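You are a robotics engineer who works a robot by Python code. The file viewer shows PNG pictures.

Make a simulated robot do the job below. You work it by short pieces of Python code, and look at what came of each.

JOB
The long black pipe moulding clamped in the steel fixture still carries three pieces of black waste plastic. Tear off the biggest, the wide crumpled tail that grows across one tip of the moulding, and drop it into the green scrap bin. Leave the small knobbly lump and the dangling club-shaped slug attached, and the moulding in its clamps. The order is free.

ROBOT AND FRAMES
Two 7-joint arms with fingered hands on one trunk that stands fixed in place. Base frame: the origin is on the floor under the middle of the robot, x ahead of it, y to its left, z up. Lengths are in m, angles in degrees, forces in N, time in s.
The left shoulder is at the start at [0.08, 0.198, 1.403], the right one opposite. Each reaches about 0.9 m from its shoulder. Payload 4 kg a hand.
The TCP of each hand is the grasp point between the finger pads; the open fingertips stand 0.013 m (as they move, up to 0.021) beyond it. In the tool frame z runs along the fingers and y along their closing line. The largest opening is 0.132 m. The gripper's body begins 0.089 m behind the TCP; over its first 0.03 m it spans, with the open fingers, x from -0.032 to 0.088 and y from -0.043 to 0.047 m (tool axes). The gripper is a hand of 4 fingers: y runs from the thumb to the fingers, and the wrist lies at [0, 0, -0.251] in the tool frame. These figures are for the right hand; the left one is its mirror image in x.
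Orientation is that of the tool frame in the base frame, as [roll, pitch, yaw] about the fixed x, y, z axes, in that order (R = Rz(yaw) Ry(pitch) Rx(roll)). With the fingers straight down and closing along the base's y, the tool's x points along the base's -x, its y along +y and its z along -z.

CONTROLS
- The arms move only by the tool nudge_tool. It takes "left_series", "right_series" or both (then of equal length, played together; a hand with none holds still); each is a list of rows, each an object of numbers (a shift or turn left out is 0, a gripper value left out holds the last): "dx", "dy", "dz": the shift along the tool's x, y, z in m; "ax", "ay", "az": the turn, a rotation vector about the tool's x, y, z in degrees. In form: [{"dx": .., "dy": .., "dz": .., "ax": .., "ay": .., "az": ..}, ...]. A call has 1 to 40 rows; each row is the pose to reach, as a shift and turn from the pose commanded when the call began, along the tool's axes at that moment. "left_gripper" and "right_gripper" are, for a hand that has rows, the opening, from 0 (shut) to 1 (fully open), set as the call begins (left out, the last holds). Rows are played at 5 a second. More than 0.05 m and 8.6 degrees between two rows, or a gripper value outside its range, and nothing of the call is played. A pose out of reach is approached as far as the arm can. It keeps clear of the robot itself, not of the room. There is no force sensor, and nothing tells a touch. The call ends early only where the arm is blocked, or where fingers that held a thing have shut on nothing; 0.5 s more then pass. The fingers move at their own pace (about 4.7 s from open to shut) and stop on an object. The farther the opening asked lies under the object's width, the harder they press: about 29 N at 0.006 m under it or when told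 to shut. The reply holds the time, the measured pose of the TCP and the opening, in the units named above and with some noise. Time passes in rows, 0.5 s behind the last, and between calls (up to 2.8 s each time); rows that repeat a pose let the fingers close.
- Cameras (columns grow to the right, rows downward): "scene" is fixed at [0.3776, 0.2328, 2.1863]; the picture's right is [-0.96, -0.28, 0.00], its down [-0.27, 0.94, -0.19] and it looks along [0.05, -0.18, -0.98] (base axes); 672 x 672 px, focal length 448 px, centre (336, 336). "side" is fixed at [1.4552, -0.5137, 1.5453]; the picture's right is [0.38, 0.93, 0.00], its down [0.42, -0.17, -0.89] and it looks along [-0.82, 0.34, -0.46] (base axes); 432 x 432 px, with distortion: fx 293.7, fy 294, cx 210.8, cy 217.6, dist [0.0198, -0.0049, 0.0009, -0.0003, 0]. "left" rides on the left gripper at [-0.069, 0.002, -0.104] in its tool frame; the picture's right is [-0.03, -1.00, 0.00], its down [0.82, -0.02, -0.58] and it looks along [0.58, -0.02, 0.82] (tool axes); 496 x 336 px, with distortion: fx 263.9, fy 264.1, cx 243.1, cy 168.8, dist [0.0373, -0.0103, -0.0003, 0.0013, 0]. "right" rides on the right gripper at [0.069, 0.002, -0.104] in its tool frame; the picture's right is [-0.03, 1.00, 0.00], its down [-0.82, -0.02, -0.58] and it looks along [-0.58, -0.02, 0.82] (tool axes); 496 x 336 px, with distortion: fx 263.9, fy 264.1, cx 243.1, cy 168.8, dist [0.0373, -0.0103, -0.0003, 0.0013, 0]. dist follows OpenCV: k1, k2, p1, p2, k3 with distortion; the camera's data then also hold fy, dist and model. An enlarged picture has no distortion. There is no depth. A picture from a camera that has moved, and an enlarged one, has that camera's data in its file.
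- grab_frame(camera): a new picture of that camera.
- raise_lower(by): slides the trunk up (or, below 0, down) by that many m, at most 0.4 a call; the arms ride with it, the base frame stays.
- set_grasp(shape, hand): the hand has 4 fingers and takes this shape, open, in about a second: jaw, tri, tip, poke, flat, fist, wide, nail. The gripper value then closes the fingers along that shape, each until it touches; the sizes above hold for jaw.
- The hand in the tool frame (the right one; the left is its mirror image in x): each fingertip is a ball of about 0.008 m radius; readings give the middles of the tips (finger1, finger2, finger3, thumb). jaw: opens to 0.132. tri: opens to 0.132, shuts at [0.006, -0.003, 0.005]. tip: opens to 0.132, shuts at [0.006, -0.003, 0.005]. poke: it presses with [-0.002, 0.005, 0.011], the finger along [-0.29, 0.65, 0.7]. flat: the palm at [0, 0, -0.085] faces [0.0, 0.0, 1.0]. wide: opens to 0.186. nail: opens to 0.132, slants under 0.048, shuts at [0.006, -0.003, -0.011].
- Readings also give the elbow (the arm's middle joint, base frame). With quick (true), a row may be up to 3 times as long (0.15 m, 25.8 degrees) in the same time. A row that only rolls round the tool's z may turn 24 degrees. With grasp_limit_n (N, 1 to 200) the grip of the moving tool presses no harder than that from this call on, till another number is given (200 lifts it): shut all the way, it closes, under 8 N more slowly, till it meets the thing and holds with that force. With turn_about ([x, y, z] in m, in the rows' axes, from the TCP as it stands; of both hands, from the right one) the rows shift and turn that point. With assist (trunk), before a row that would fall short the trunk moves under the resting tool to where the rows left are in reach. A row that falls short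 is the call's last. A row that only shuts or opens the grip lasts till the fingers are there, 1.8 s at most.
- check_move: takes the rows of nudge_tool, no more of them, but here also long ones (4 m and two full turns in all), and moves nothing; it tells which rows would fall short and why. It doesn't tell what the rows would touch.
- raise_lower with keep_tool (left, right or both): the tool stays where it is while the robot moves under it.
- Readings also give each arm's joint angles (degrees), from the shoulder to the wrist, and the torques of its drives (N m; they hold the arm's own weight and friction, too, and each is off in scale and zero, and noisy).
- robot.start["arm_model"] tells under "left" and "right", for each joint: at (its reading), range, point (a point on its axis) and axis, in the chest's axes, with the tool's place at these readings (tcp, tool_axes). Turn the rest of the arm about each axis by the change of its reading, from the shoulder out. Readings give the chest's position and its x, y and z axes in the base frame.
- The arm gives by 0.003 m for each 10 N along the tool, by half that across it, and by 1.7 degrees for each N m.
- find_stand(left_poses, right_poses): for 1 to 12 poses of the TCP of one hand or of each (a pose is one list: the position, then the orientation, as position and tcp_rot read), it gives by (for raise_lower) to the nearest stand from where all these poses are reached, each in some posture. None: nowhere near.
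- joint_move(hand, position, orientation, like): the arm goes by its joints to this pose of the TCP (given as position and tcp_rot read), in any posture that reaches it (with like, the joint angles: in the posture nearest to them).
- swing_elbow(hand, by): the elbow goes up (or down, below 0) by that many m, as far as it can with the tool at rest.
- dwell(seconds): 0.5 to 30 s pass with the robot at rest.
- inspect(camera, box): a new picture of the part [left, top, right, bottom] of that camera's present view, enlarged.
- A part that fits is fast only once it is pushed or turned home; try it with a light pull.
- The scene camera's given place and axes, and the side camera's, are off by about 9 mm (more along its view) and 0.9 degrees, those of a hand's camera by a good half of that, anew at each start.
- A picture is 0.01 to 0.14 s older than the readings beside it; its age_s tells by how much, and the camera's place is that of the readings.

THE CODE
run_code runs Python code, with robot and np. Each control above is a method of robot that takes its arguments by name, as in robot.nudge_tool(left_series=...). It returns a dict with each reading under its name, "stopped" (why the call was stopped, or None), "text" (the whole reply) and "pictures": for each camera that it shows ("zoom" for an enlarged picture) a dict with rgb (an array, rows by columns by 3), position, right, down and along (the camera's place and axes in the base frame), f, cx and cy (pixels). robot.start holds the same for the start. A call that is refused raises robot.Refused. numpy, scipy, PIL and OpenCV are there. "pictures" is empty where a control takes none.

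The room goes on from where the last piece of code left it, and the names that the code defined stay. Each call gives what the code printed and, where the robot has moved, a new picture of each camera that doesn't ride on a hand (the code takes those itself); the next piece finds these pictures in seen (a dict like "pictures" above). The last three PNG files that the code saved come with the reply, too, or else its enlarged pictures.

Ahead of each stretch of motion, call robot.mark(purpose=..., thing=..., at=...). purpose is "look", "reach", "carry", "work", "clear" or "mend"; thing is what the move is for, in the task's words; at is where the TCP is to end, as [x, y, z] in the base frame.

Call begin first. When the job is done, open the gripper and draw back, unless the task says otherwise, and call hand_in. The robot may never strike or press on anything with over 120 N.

Request:
begin()

```text
The code runs in /workdir/runs/start0.
clock: 0.0
left_position: [0.5723, 0.1424, 1.165]
left_tcp_rot: [179.9, -0.1, 180.0]
left_opening: 0.132
left_shape: jaw
left_fingertips: [[-0.0184, 0.0737, 0.0053], [0.0184, 0.0745, 0.0051], [0.0182, -0.0733, 0.0053], [-0.0181, -0.0734, 0.0047]]
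left_joint angles: [-6.3, 16.2, 87.4, 12.3, 112.9, 156.2, -150.8]
left_joint torques: [-1.66, 15.83, 11.36, 4.24, -0.02, -0.2, 0.09]
left_elbow: [0.2779, 0.1735, 1.3132]
right_position: [0.4539, -0.6913, 1.1641]
right_tcp_rot: [179.9, 0.0, 180.0]
right_opening: 0.1318
right_shape: jaw
right_fingertips: [[0.0184, 0.0745, 0.0052], [-0.0186, 0.0744, 0.0054], [-0.018, -0.074, 0.0049], [0.018, -0.0741, 0.0051]]
right_joint angles: [53.0, 69.5, -2.0, 48.9, 111.7, 157.5, -31.3]
right_joint torques: [-0.43, 19.71, 13.42, 5.89, 0.01, -0.03, -0.03]
right_elbow: [0.2755, -0.456, 1.3101]
trunk travel left (down, up): [-0.813, 0.027]
chest position: [0.0042, -0.0028, 1.4033]
chest axes: [[1.0, 0.0002, -0.0028], [-0.0002, 1.0, 0.0018], [0.0028, -0.0018, 1.0]]
at 0 s; pictures: scene, side
```

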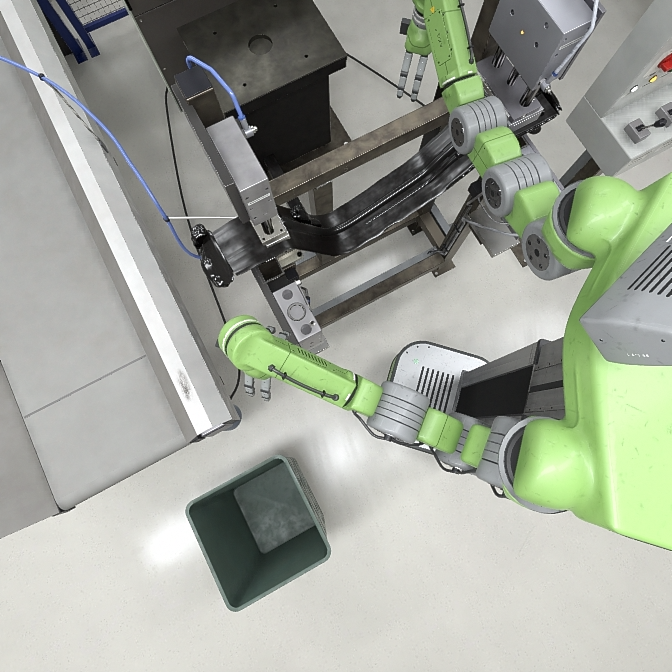

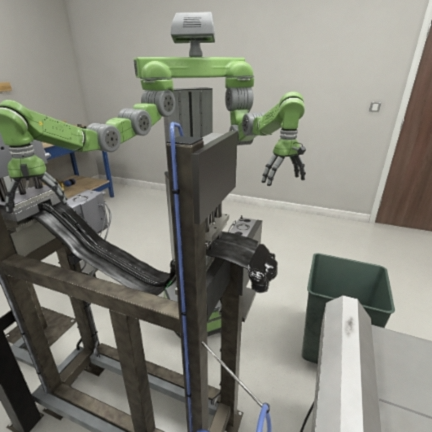

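```python
from PIL import Image
import json
def save(p,name):
    Image.fromarray(p['rgb']).save(name)
print(robot.start.keys())
print(robot.start['arm_model'])
for c,p in robot.start['pictures'].items():
    print(c,{k:v for k,v in p.items() if k!='rgb'})
z1=robot.inspect(camera='scene',box=[170,190,290,310]); save(z1['pictures']['zoom'],'z1.png')
z2=robot.inspect(camera='side',box=[200,215,300,315]); save(z2['pictures']['zoom'],'z2.png')
l=robot.grab_frame(camera='left'); save(l['pictures']['left'],'l.png')
for z in (z1,z2,l):
    for c,p in z['pictures'].items():
        print(c,{k:v for k,v in p.items() if k!='rgb'},p['rgb'].shape)
```

```text
dict_keys(['stopped', 'text', 'clock', 'left_position', 'left_tcp_rot', 'left_opening', 'left_shape', 'left_fingertips', 'left_joint angles', 'left_joint torques', 'left_elbow', 'right_position', 'right_tcp_rot', 'right_opening', 'right_shape', 'right_fingertips', 'right_joint angles', 'right_joint torques', 'right_elbow', 'trunk travel left (down, up)', 'chest position', 'chest axes', 'pictures', 'arm_model'])
{'left': {'at': [-6.31, 16.18, 87.44, 12.34, 112.88, 156.21, -150.82], 'range': [[-107.0, 107.0], [-66.0, 124.0], [-26.0, 95.0], [2.0, 147.0], [-164.0, 164.0], [-164.0, 164.0], [-172.0, 172.0]], 'point': [[0.0758, 0.2003, 0.1], [0.0761, 0.2001, 0.0], [0.123, 0.1947, -0.1612], [0.2766, 0.1778, -0.0861], [0.3795, 0.1664, -0.0755], [0.5647, 0.1461, 0.0159], [0.565, 0.1459, -0.0541]], 'axis': [[-0.0028, 0.0018, 1.0], [-0.1099, -0.9939, 0.0015], [-0.1099, -0.9939, 0.0015], [-0.1099, -0.9939, 0.0015], [-0.8924, 0.098, -0.4404], [-0.7585, 0.4234, 0.4955], [-0.0047, 0.0027, 1.0]], 'slides': [False, False, False, False, False, False, False], 'tcp': [0.5659, 0.1454, -0.2355], 'tool_axes': [[-1.0, -0.0003, -0.0047], [-0.0003, 1.0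, -0.0027], [0.0047, -0.0027, -1.0]]}, 'right': {'at': [53.02, 69.47, -1.98, 48.9, 111.74, 157.52, -31.31], 'range': [[-107.0, 107.0], [-66.0, 124.0], [-26.0, 95.0], [2.0, 147.0], [-164.0, 164.0], [-164.0, 164.0], [-172.0, 172.0]], 'point': [[0.0758, -0.1947, 0.1008], [0.0761, -0.1949, 0.0007], [0.1708, -0.3207, -0.0577], [0.2726, -0.4557, -0.0882], [0.3348, -0.5383, -0.0767], [0.4463, -0.6866, 0.0161], [0.4467, -0.6868, -0.0539]], 'axis': [[0.0028, -0.0018, -1.0], [-0.7988, -0.6016, -0.0011], [-0.7988, -0.6016, -0.0011], [-0.7988, -0.6016, -0.0011], [0.5376, -0.7147, 0.4473], [0.7422, -0.4515, -0.4953], [0.0049, -0.0028, -1.0]], 'slides': [False, False, False, False, False, False, False], 'tcp': [0.4476, -0.6873, -0.2352], 'tool_axes': [[-1.0, 0.0001, -0.0049], [0.0001, 1.0, -0.0028], [0.0049, -0.0028, -1.0]]}}
scene {'position': array([0.3776, 0.2328, 2.1863]), 'right': array([-0.9607, -0.2774,  0.    ]), 'down': array([-0.2726,  0.944 , -0.1858]), 'along': array([ 0.0515, -0.1785, -0.9826]), 'f': 447.6, 'cx': 336.0, 'cy': 336.0, 'age_s': 0.093}
right {'position': array([ 0.3841, -0.6904,  1.2653]), 'right': array([ 2.380e-02,  9.997e-01, -4.000e-04]), 'down': array([ 0.8161, -0.0192,  0.5777]), 'along': array([ 0.5775, -0.014 , -0.8163]), 'f': 263.9, 'cx': 243.1, 'cy': 168.8, 'fy': 264.1, 'dist': array([ 0.0373, -0.0103, -0.0003,  0.0013,  0.    ]), 'model': 'radial', 'age_s': 0.113}
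left {'position': array([0.643 , 0.1427, 1.2689]), 'right': array([ 0.0262, -0.9997, -0.0023]), 'down': array([-0.8156, -0.0226,  0.5782]), 'along': array([-0.578 , -0.0133, -0.8159]), 'f': 263.9, 'cx': 243.1, 'cy': 168.8, 'fy': 264.1, 'dist': array([ 0.0373, -0.0103, -0.0003,  0.0013,  0.    ]), 'model': 'radial', 'age_s': 0.092}
side {'position': array([ 1.4552, -0.5137,  1.5453]), 'right': array([0.3771, 0.9262, 0.    ]), 'down': array([ 0.4234, -0.1724, -0.8894]), 'along': array([-0.8237,  0.3354, -0.4572]), 'f': 293.7, 'cx': 210.8, 'cy': 217.6, 'fy': 294.0, 'dist': array([ 0.0198, -0.0049,  0.0009, -0.0003,  0.    ]), 'model': 'radial', 'age_s': 0.085}
zoom {'position': array([0.3776, 0.2328, 2.1863]), 'right': array([-0.9607, -0.2774,  0.    ]), 'down': array([-0.2726,  0.944 , -0.1858]), 'along': array([ 0.0515, -0.1785, -0.9826]), 'f': 2506.7, 'cx': 929.6, 'cy': 817.6, 'age_s': 0.093} (672, 672, 3)
zoom {'position': array([ 1.4552, -0.5137,  1.5453]), 'right': array([0.3771, 0.9262, 0.    ]), 'down': array([ 0.4234, -0.1724, -0.8894]), 'along': array([-0.8237,  0.3354, -0.4572]), 'f': 1270.6, 'cx': 46.6, 'cy': 11.7, 'age_s': 0.085} (432, 432, 3)
left {'position': array([0.643 , 0.1427, 1.2689]), 'right': array([ 0.0262, -0.9997, -0.0023]), 'down': array([-0.8156, -0.0226,  0.5782]), 'along': array([-0.578 , -0.0133, -0.8159]), 'f': 263.9, 'cx': 243.1, 'cy': 168.8, 'fy': 264.1, 'dist': array([ 0.0373, -0.0103, -0.0003,  0.0013,  0.    ]), 'model': 'radial', 'age_s': 0.092} (336, 496, 3)
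at 0 s; pictures: z1.png, z2.png, l.png
```

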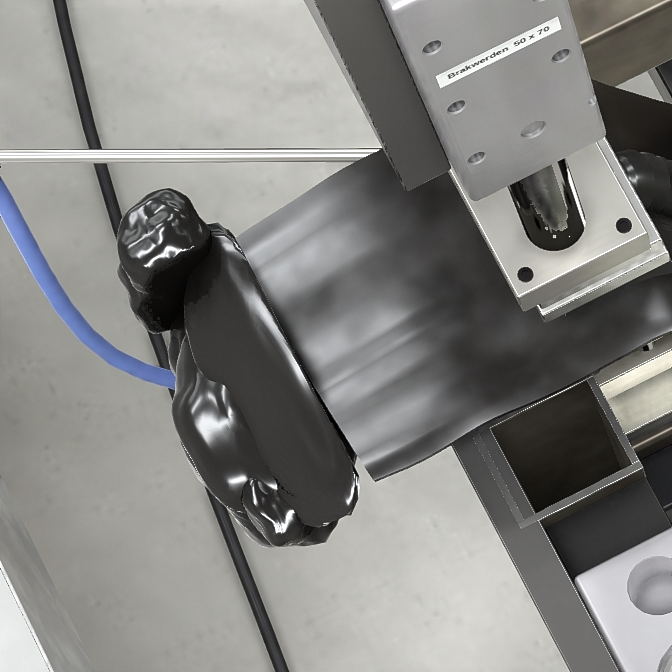

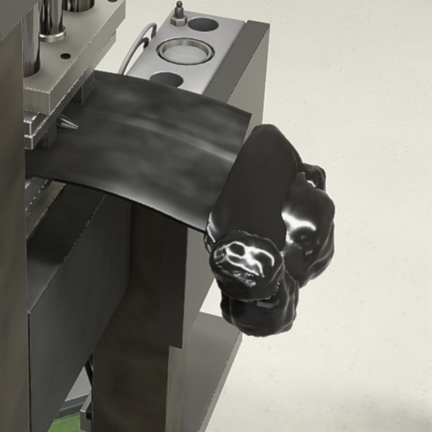

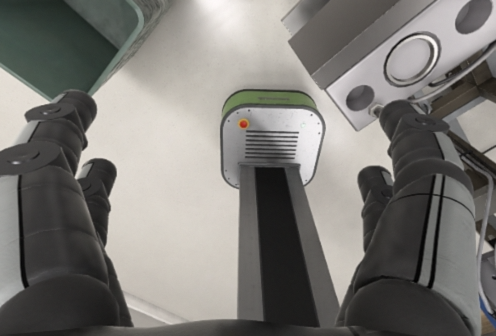

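```python
z3=robot.inspect(camera='scene',box=[460,40,600,180]); save(z3['pictures']['zoom'],'z3.png')
z4=robot.inspect(camera='scene',box=[240,140,420,320]); save(z4['pictures']['zoom'],'z4.png')
z5=robot.inspect(camera='side',box=[0,150,220,370]); save(z5['pictures']['zoom'],'z5.png')
```

```text
at 0 s; pictures: z3.png, z4.png, z5.png
```

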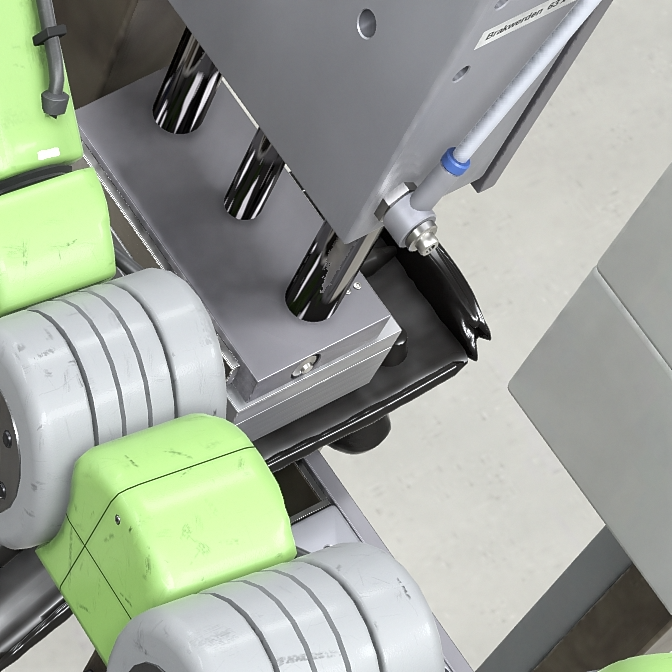

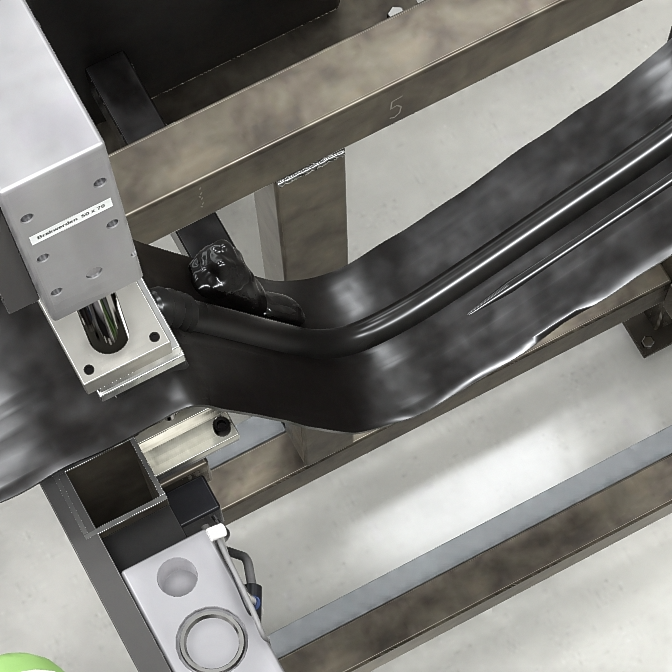

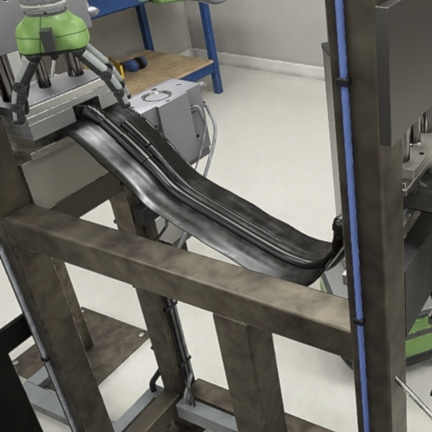

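```python
z6=robot.inspect(camera='scene',box=[500,65,590,155]); save(z6['pictures']['zoom'],'z6.png')
r=robot.grab_frame(camera='right'); save(r['pictures']['right'],'r.png')
z7=robot.inspect(camera='side',box=[225,230,297,302]); 
Image.fromarray(z7['pictures']['zoom']['rgb']).resize((864,864),Image.LANCZOS).save('z7.png')
```

```text
at 0 s; pictures: z6.png, r.png, z7.png
```

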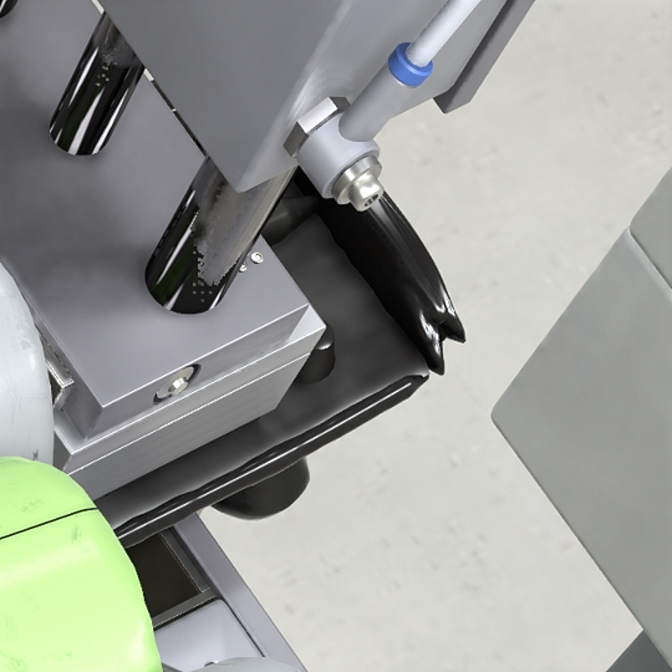

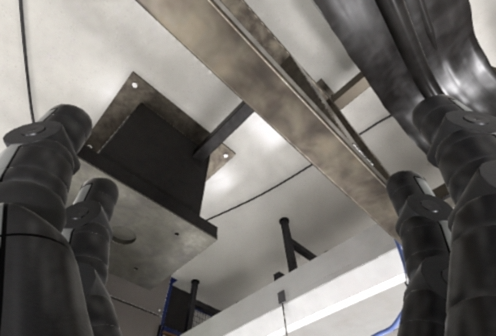

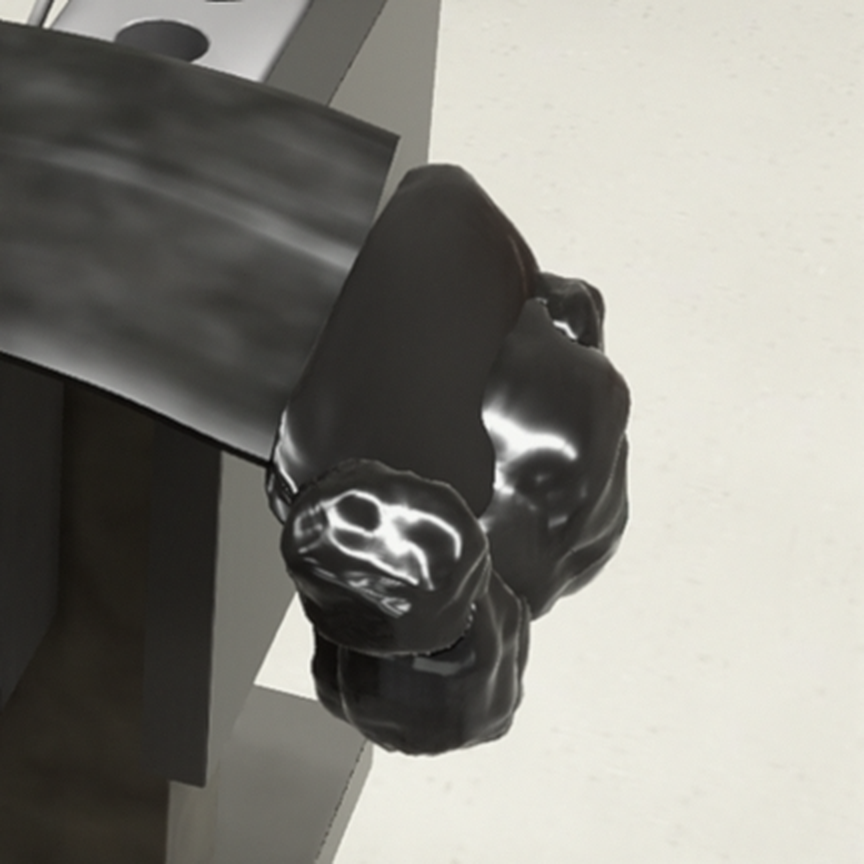

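```python
import cv2
def ray(p,u,v):
    f=p['f']; fy=p.get('fy',f)
    if 'dist' in p and p['dist'] is not None:
        K=np.array([[f,0,p['cx']],[0,fy,p['cy']],[0,0,1]])
        x,y=cv2.undistortPoints(np.array([[[u,v]]],float),K,np.array(p['dist']))[0,0]
    else:
        x=(u-p['cx'])/f; y=(v-p['cy'])/fy
    d=np.array(p['along'])+x*np.array(p['right'])+y*np.array(p['down'])
    return np.array(p['position']),d/np.linalg.norm(d)
def tri(*rs):
    A=np.zeros((3,3));b=np.zeros(3)
    for o,d in rs:
        M=np.eye(3)-np.outer(d,d);A+=M;b+=M@o
    X=np.linalg.solve(A,b)
    return X,[float(np.linalg.norm(np.cross(X-o,d))) for o,d in rs]
def onz(r,z):
    o,d=r; return o+d*(z-o[2])/d[2]
def proj(p,X):
    X=np.atleast_2d(X)-np.array(p['position'])
    c=np.stack([X@np.array(p['right']),X@np.array(p['down']),X@np.array(p['along'])],1)
    f=p['f']; fy=p.get('fy',f)
    K=np.array([[f,0,p['cx']],[0,fy,p['cy']],[0,0,1]])
    dist=np.array(p['dist']) if 'dist' in p else np.zeros(5)
    return cv2.projectPoints(c,np.zeros(3),np.zeros(3),K,dist)[0][:,0]
np.set_printoptions(precision=4,suppress=True)
A=z1['pictures']['zoom'];B=z7['pictures']['zoom'];B2=z2['pictures']['zoom']
S=robot.start['pictures']['scene'];D=robot.start['pictures']['side']
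pairs={'sheet near corner':((375,480),(400,137)),
'sheet far corner':((236,234),(272,463)),
'knob centre':((163,232),(385,555)),
'knob low':((155,290),(420,665)),
'roll near end':((330,510),(440,185)),
'small end lump':((275,515),(565,315)),
'big lump':((225,430),(545,460)),
}
for k,(a,b) in pairs.items():
    print(k,*tri(ray(A,*a),ray(B,b[0]/2,b[1]/2)))
print('clamp hole',*tri(ray(A,525,274),ray(B2,66,56)))
print('button',*tri(ray(S,296.5,311.5),ray(B2,185,50)))
# bin
for a,b in [((286,457),(308,291)),((330,555),(315,254)),((233,611),(387,266)),((186,505),(394,311))]:
    print('bin',*tri(ray(S,*a),ray(D,*b)))
zb=robot.inspect(camera='scene',box=[170,440,350,620]); save(zb['pictures']['zoom'],'zb.png')
zc=robot.inspect(camera='side',box=[150,110,330,290]); Image.fromarray(zc['pictures']['zoom']['rgb']).resize((864,864),Image.LANCZOS).save('zc.png')
zd=robot.inspect(camera='scene',box=[130,30,370,270]); save(zd['pictures']['zoom'],'zd.png')
```

```text
sheet near corner [ 0.7431 -0.0584  1.0302] [0.004417911895768289, 0.00441791189576827]
sheet far corner [ 0.852  -0.1594  1.0245] [0.006439595400620392, 0.0064395954006203964]
knob centre [ 0.889  -0.1506  1.0214] [0.007518737934050488, 0.007518737934050564]
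knob low [ 0.8947 -0.1357  0.9871] [0.0024249840158582668, 0.0024249840158582507]
roll near end [ 0.7588 -0.0462  1.0198] [0.002368609538162195, 0.0023686095381620265]
small end lump [ 0.7952 -0.0355  0.9983] [0.004782911528895751, 0.004782911528895723]
big lump [ 0.8378 -0.0706  0.9901] [0.007041585254240355, 0.007041585254240099]
clamp hole [ 0.6872 -0.1753  1.0741] [0.0093289164656606, 0.00932891646566057]
button [ 0.5655 -0.0185  0.9871] [0.0026896074082668345, 0.0026896074082668826]
bin [0.5223 0.4157 0.4841] [0.0069653274479812115, 0.006965327447981356]
bin [0.267  0.6849 0.4887] [0.002346143733235394, 0.002346143733235327]
bin [0.5439 0.9495 0.5129] [0.008414635693173465, 0.008414635693173276]
bin [0.8132 0.6688 0.5171] [0.008735849978140614, 0.008735849978140565]
at 0 s; pictures: zb.png, zc.png, zd.png
```

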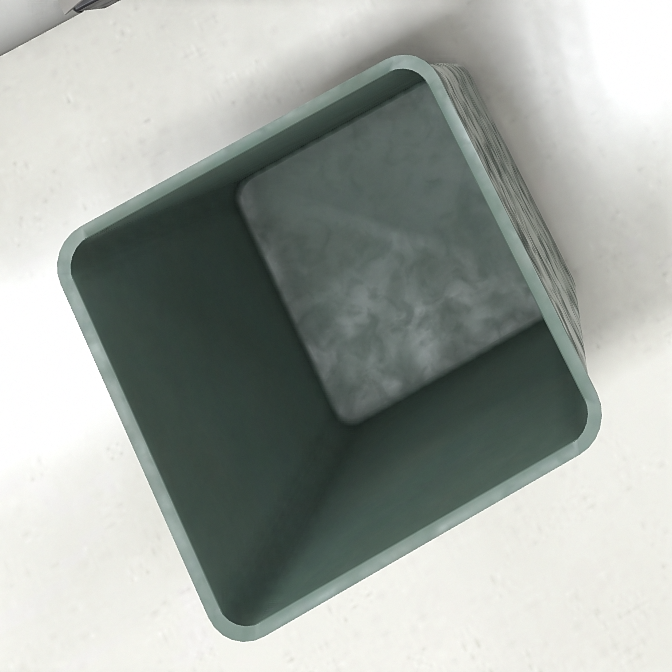

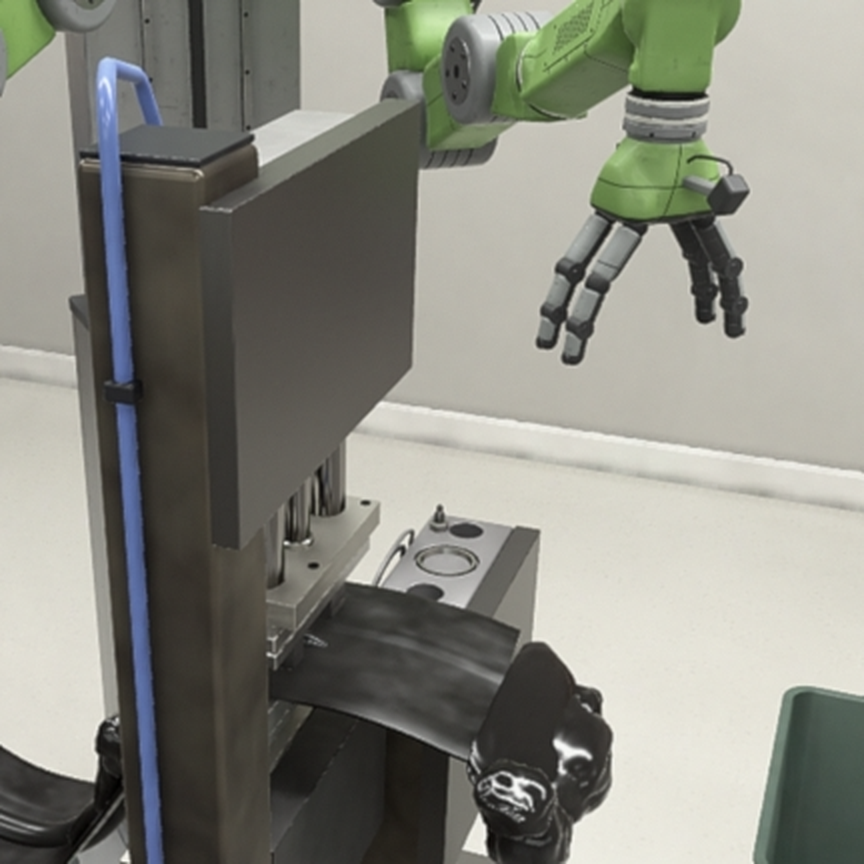

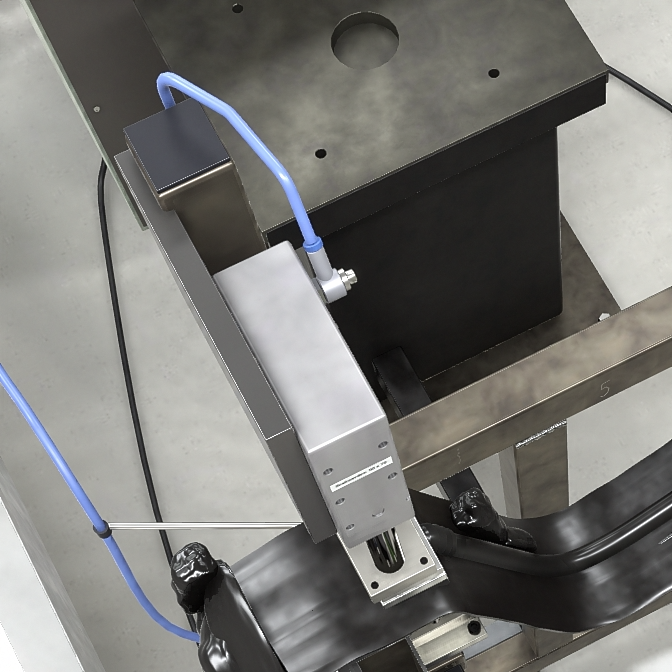

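```python
from scipy.spatial.transform import Rotation as Rot
from PIL import ImageDraw
def Rm(rpy): return Rot.from_euler('xyz',rpy,degrees=True).as_matrix()
def tips(s,h):
    return np.array(s[h+'_position'])+np.array(s[h+'_fingertips'])@Rm(s[h+'_tcp_rot']).T
def overlay(p,pts,name,sc=1,gamma=1.0,r=3):
    rgb=p['rgb']
    if gamma!=1: rgb=(255*(rgb/255.)**gamma).astype(np.uint8)
    im=Image.fromarray(rgb); im=im.resize((int(im.width*sc),int(im.height*sc)),Image.LANCZOS)
    d=ImageDraw.Draw(im)
    if len(pts):
      for i,(u,v) in enumerate(proj(p,np.array(pts))*sc):
        d.ellipse([u-r,v-r,u+r,v+r],outline='red'); d.text((u+5,v),str(i),fill='red')
    im.save(name)
s0=robot.start
TL=tips(s0,'left');TR=tips(s0,'right')
c1=robot.inspect(camera='scene',box=[205,300,317,412])['pictures']['zoom']; overlay(c1,TL,'c1.png')
c2=robot.inspect(camera='side',box=[250,125,322,197])['pictures']['zoom']; overlay(c2,TL,'c2.png',1.5)
c3=robot.inspect(camera='scene',box=[360,10,472,122])['pictures']['zoom']; overlay(c3,TR,'c3.png')
print(proj(c1,TL),proj(c2,TL)*1.5,proj(c3,TR))
```

```text
[[260.5019 522.9673]
 [351.7937 551.9219]
 [467.589  185.5427]
 [378.7444 159.7351]] [[465.2917 485.2984]
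 [413.9328 458.0725]
 [122.484  503.1698]
 [168.9868 530.4293]] [[271.424  509.5177]
 [188.8685 488.7873]
 [275.5698 205.7812]
 [354.2169 225.3776]]
at 0 s; pictures: c1.png, c2.png, c3.png
```

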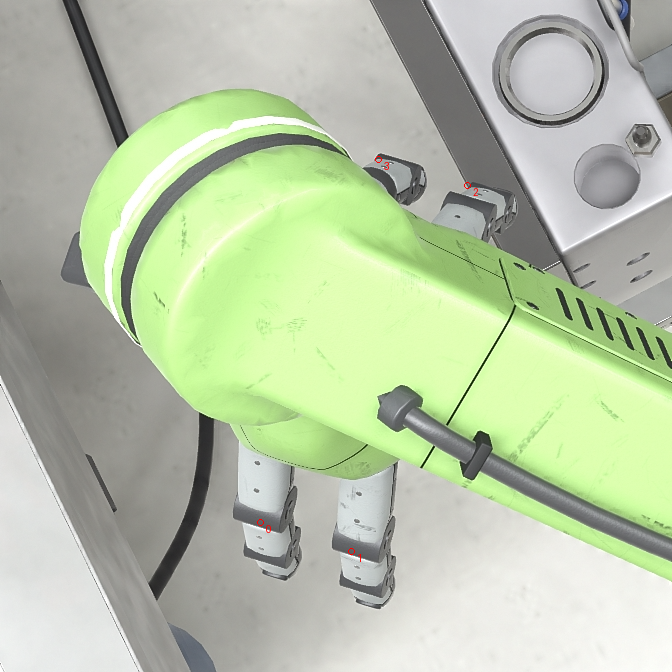

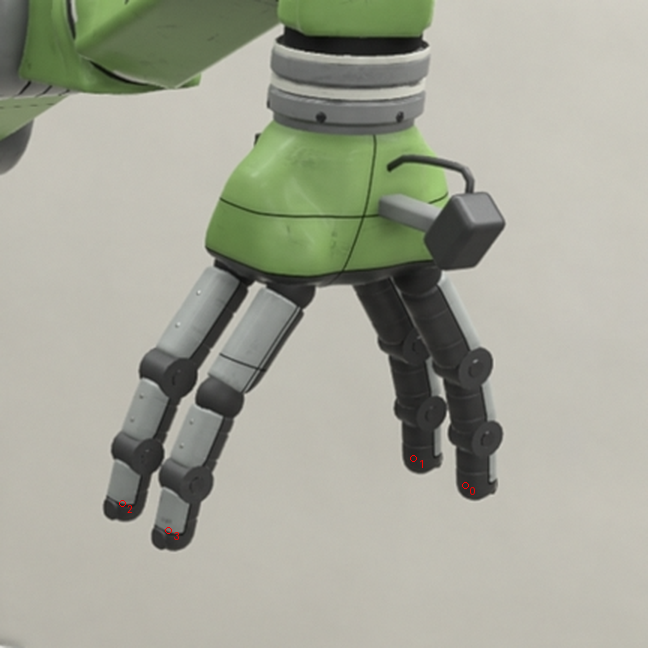

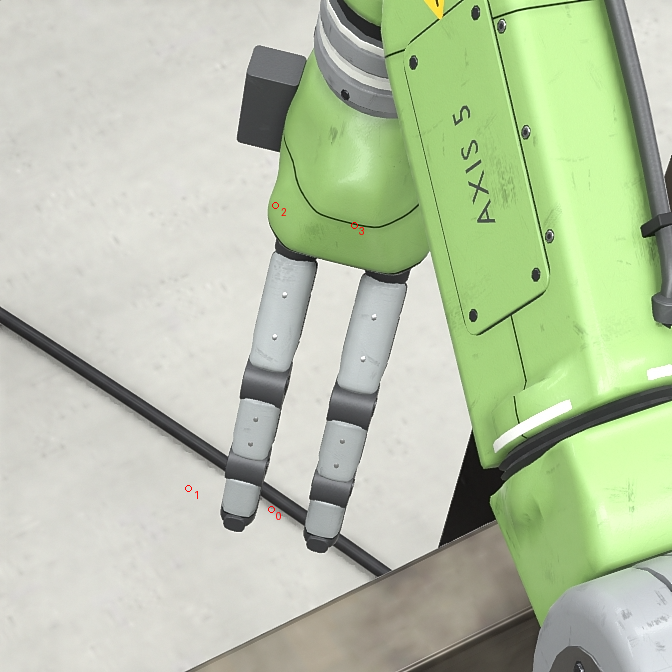

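```python
c4=robot.inspect(camera='side',box=[0,150,72,222])['pictures']['zoom']; overlay(c4,TR,'c4.png',1.5)
c5=robot.inspect(camera='side',box=[200,195,272,267])['pictures']['zoom']; overlay(c5,[],'c5.png',2)
c6=robot.inspect(camera='scene',box=[225,215,337,327])['pictures']['zoom']; overlay(c6,[],'c6.png',1)
print(proj(c4,TR)*1.5)
```

```text
[[594.3763 418.0948]
 [591.5548 456.3352]
 [114.2834 522.039 ]
 [132.0341 481.8552]]
at 0 s; pictures: c4.png, c5.png, c6.png
```

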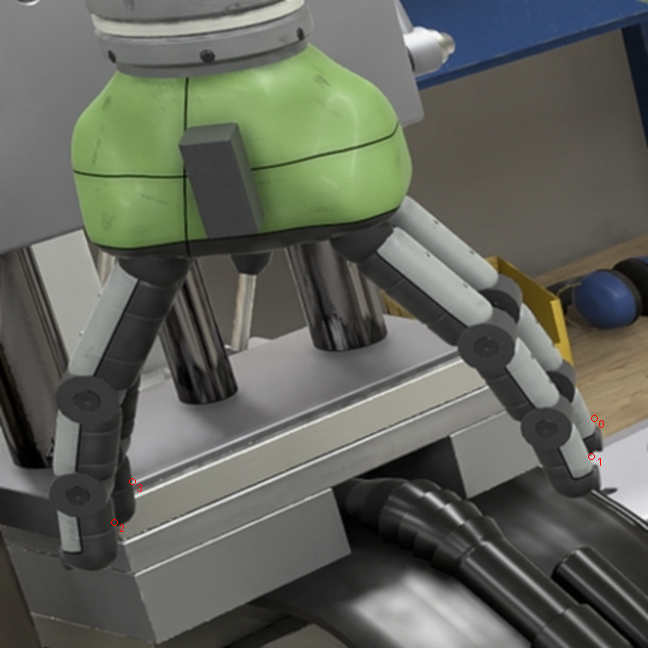

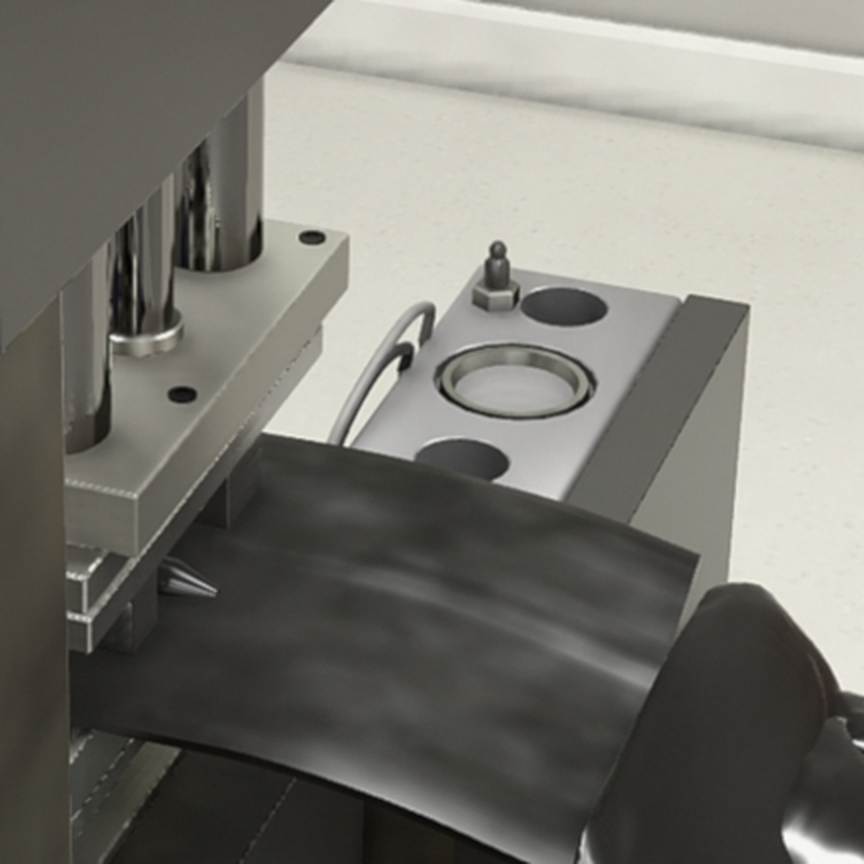

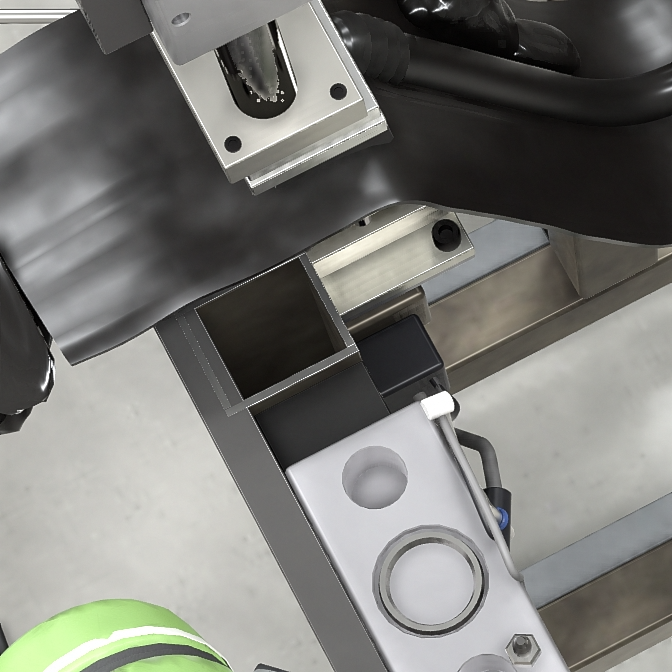

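```python
from scipy.optimize import least_squares
L0=l['pictures']['left']
def corr(p,x):
    q=dict(p); R=Rot.from_rotvec(x[3:6]).as_matrix()
    q['position']=np.array(p['position'])+x[:3]
    for k in('right','down','along'): q[k]=R@np.array(p[k])
    return q
known=[(0,c1,TL[0],(282,560)),(0,c1,TL[1],(374,590)),(0,c3,TR[0],(322,533)),(0,c3,TR[1],(238,512)),
(1,c2,TL[0],(475/1.5,483/1.5)),(1,c2,TL[1],(421/1.5,456/1.5)),(1,c2,TL[2],(125/1.5,501/1.5)),(1,c2,TL[3],(174/1.5,530/1.5)),
(1,c4,TR[1],(573/1.5,475/1.5)),(1,c4,TR[2],(91/1.5,547/1.5)),(1,c4,TR[0],(581/1.5,434/1.5))]
ties=[[(0,c6,(233,144)),(1,c5,(156,118.5))],
[(0,c6,(431,580)),(1,c5,(258,189.5)),(2,L0,(412,58))],
[(0,c6,(375,477)),(1,c5,(231,230)),(2,L0,(475,14))],
[(0,c1,(607,176)),(1,c5,(282,152.5)),(2,L0,(360,97))],
[(0,A,(375,479)),(1,B,(200,68.5))],
[(0,c6,(224,170)),(1,c5,(174,116.5))],
]
X0=[tri(*[ray(p,*uv) for _,p,uv in t])[0] for t in ties]
def res(x):
    cs=x[:18].reshape(3,6); P=x[18:].reshape(-1,3); r=[]
    for i,p,X,uv in known:
        r+=list((proj(corr(p,cs[i]),X)[0]-uv)/p['f']/0.0015)
    for t,X in zip(ties,P):
        for i,p,uv in t:
            r+=list((proj(corr(p,cs[i]),X)[0]-uv)/p['f']/(0.005 if i==2 else 0.0007))
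    for i,s in enumerate((1,1,.55)):
        r+=list(cs[i,:3]/0.007/s)+list(cs[i,3:]/0.011/s)
    return np.array(r)
sol=least_squares(res,np.r_[np.zeros(18),np.ravel(X0)])
CS=sol.x[:18].reshape(3,6); print(CS,np.round(sol.fun,1),sol.x[18:].reshape(-1,3))
Ac=corr(A,CS[0]);Bc=corr(B,CS[1]);Sc=corr(S,CS[0]);Dc=corr(D,CS[1])
for k,(a,b) in pairs.items():
    print(k,*tri(ray(Ac,*a),ray(Bc,b[0]/2,b[1]/2)))
for a,b in [((286,457),(308,291)),((330,555),(315,254)),((233,611),(387,266)),((186,505),(394,311))]:
    print('bin',*tri(ray(Sc,*a),ray(Dc,*b)))
ZC=corr(zc['pictures']['zoom'],CS[1]);ZD=corr(zd['pictures']['zoom'],CS[0])
print('plate top near',*tri(ray(ZD,267,438),ray(ZC,421/2,102/2)))
print('plate top far',*tri(ray(ZD,115,157),ray(ZC,232/2,209/2)))
print('plate bottom near',*tri(ray(ZD,316,543),ray(ZC,412/2,367/2)))
overlay(A,[],'a.png',1.5,0.5); overlay(B,[],'b.png',2.3,0.5)
```

```text
[[ 0.0027 -0.0096 -0.0103 -0.0023 -0.0114  0.0117]
 [-0.0121  0.0015 -0.0046 -0.0063  0.0044 -0.0056]
 [-0.0026 -0.0027  0.0041 -0.0033  0.0026  0.0006]] [ 0.7 -0.8  0.6 -0.8 -0.  -0.   0.2 -0.1 -0.3 -0.3  0.1 -0.3  0.7  0.5
  0.4 -0.   0.9 -0.1  0.2 -0.3 -0.4  0.5 -0.3  0.3 -0.4 -0.1 -0.6  0.3
 -0.3  0.2  0.2  0.7  0.3  0.3 -0.2 -0.2  0.  -0.6 -0.2  0.  -0.1  0.1
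 -0.   0.4 -0.1  0.1 -0.1 -0.   0.3 -0.2  0.3  0.1  0.4 -1.4 -1.5 -0.2
 -1.   1.1 -1.7  0.2 -0.7 -0.6  0.4 -0.5 -0.7 -0.7  1.1 -0.5  0.4  0.1] [[ 0.694  -0.1539  1.1261]
 [ 0.5798 -0.0265  0.9977]
 [ 0.6183 -0.0655  0.9977]
 [ 0.5406  0.0125  0.9974]
 [ 0.7549 -0.0663  1.0412]
 [ 0.6939 -0.1429  1.1249]]
sheet near corner [ 0.7547 -0.066   1.0409] [1.8589587941935146e-05, 1.8589587942085575e-05]
sheet far corner [ 0.8626 -0.1651  1.0373] [0.0009096386526838816, 0.0009096386526837556]
knob centre [ 0.8988 -0.1565  1.0342] [0.0014689536732434248, 0.001468953673243235]
knob low [ 0.9041 -0.1418  1.0009] [0.0038254367676946407, 0.00382543676769449]
roll near end [ 0.7699 -0.0539  1.0308] [0.006917355471140856, 0.006917355471140866]
small end lump [ 0.8056 -0.0435  1.0097] [0.00048176930406556456, 0.0004817693040656077]
big lump [ 0.8478 -0.078   1.0023] [0.0012366144886305564, 0.0012366144886305787]
bin [0.5365 0.397  0.5042] [0.001953216272585118, 0.001953216272585221]
bin [0.2845 0.6611 0.5058] [0.003967735007827326, 0.003967735007827311]
bin [0.553  0.9272 0.5217] [0.0049470181996832206, 0.004947018199683152]
bin [0.8196 0.6504 0.5291] [0.0016416105198188478, 0.0016416105198190005]
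plate top near [ 0.7223 -0.1395  1.3869] [0.0022224488669746237, 0.002222448866974569]
plate top far [ 0.9001 -0.3168  1.3886] [0.0012591690643452157, 0.0012591690643450383]
plate bottom near [ 0.7212 -0.1377  1.228 ] [0.0009964052835155829, 0.0009964052835157219]
at 0 s; pictures: a.png, b.png
```

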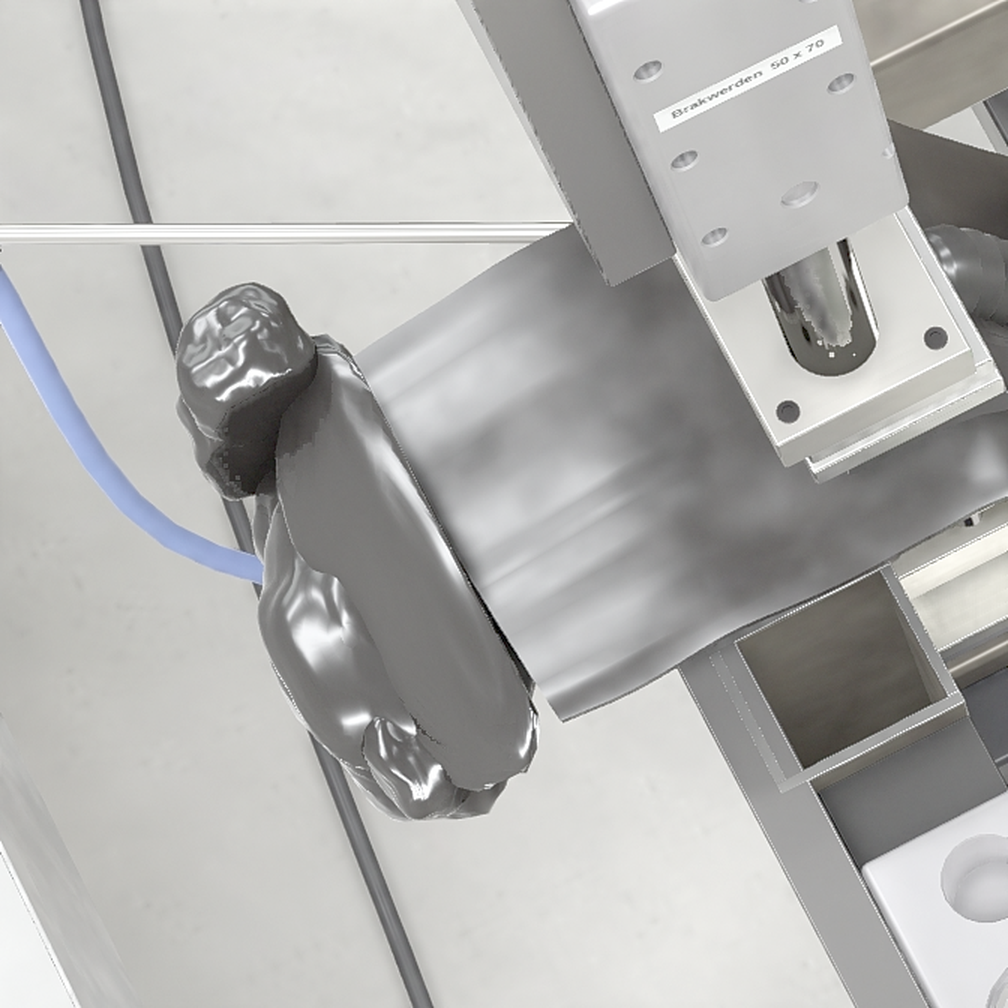

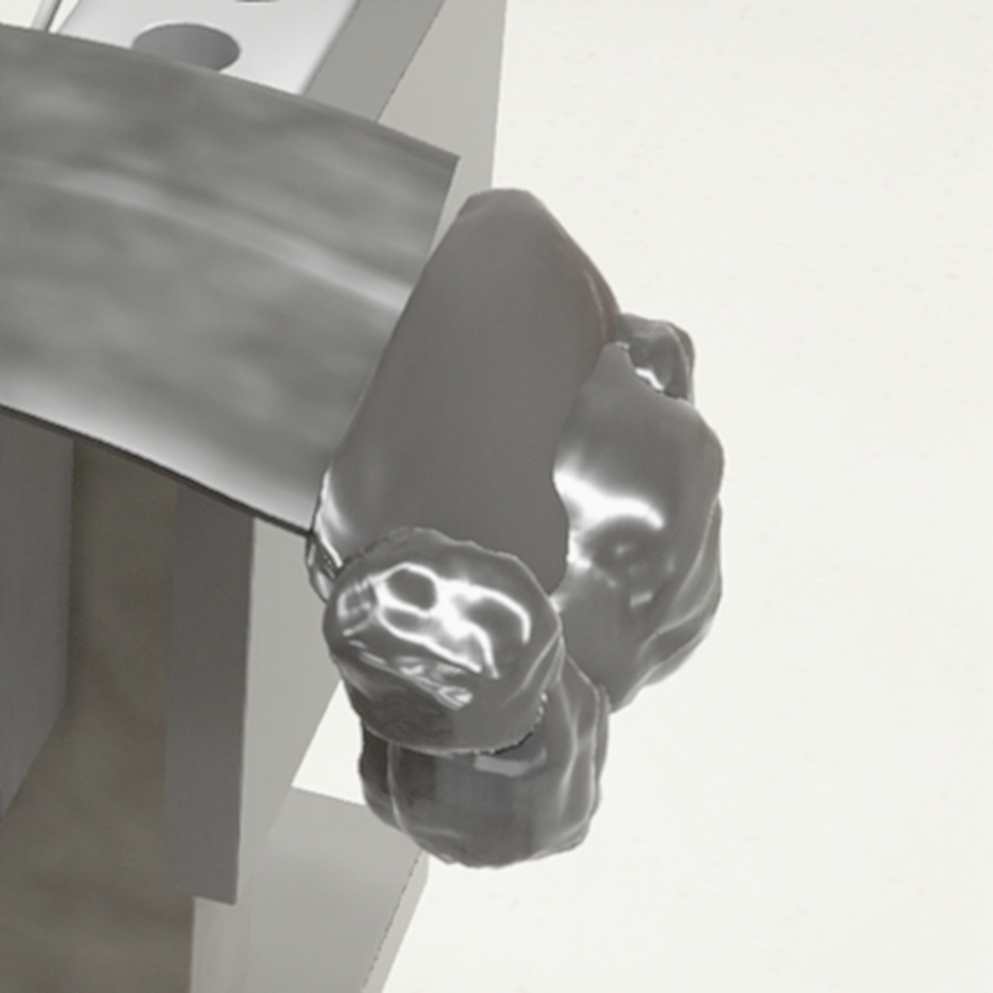

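```python
U=np.array([1,1,0])/2**.5; W=np.array([1,-1,0])/2**.5; Z=np.array([0,0,1.])
O=np.array([0.809,-0.1155,1.039])
def uwz(X): X=np.array(X)-O; return np.stack([X@U,X@W,X@Z],-1)
def P(u,w,z): return O+u*U+w*W+z*Z
for k,(a,b) in pairs.items():
    print(k,uwz(tri(ray(Ac,*a),ray(Bc,b[0]/2,b[1]/2))[0]))
def Rg(slope=25,pitch=0,yaw=0):
    R=np.stack([-U,-Z,W],1)
    R=R@Rot.from_euler('z',-slope,degrees=True).as_matrix()
    R=Rot.from_rotvec(np.radians(pitch)*U).as_matrix()@R
    R=Rot.from_rotvec(np.radians(yaw)*Z).as_matrix()@R
    return R
def rpy(R): return Rot.from_matrix(R).as_euler('xyz',degrees=True)
print(Rg(25,0,0),Rg(0,20,0))
for pitch in (0,10,20,30):
  for yaw in (0,15):
    for w in (-0.03,-0.005):
        R=Rg(25,pitch,yaw); p=P(0.04,w,-0.025)
        r_=robot.find_stand(left_poses=[list(map(float,np.r_[p,rpy(R)]))])
        print(pitch,yaw,w,r_['text'][:200])
e1=robot.inspect(camera='scene',box=[100,300,280,480])['pictures']['zoom']; overlay(e1,[],'e1.png')
e2=robot.inspect(camera='side',box=[252,240,432,420])['pictures']['zoom']; overlay(e2,[],'e2.png',1.5)
e3=robot.inspect(camera='scene',box=[392,0,672,280])['pictures']['zoom']; overlay(e3,[],'e3.png')
```

```text
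sheet near corner [-0.0034 -0.0734  0.0019]
sheet far corner [ 0.0028  0.0729 -0.0017]
knob centre [ 0.0345  0.0925 -0.0048]
knob low [ 0.0487  0.0858 -0.0381]
roll near end [ 0.0159 -0.0711 -0.0082]
small end lump [ 0.0485 -0.0533 -0.0293]
big lump [ 0.0539  0.0009 -0.0367]
[[-0.6409 -0.2988  0.7071]
 [-0.6409 -0.2988 -0.7071]
 [ 0.4226 -0.9063  0.    ]] [[-0.7071 -0.2418  0.6645]
 [-0.7071  0.2418 -0.6645]
 [ 0.     -0.9397 -0.342 ]]
0 0 -0.03 by: -0.4
0 0 -0.005 by: -0.4
0 15 -0.03 by: -0.4
0 15 -0.005 by: -0.4
10 0 -0.03 by: -0.3
10 0 -0.005 by: -0.3
10 15 -0.03 by: -0.3
10 15 -0.005 by: -0.3
20 0 -0.03 by: -0.3
20 0 -0.005 by: -0.3
20 15 -0.03 by: -0.3
20 15 -0.005 by: -0.3
30 0 -0.03 by: -0.2
30 0 -0.005 by: -0.3
30 15 -0.03 by: -0.2
30 15 -0.005 by: -0.2
at 0 s; pictures: scene, side, e1.png, e2.png, e3.png
```

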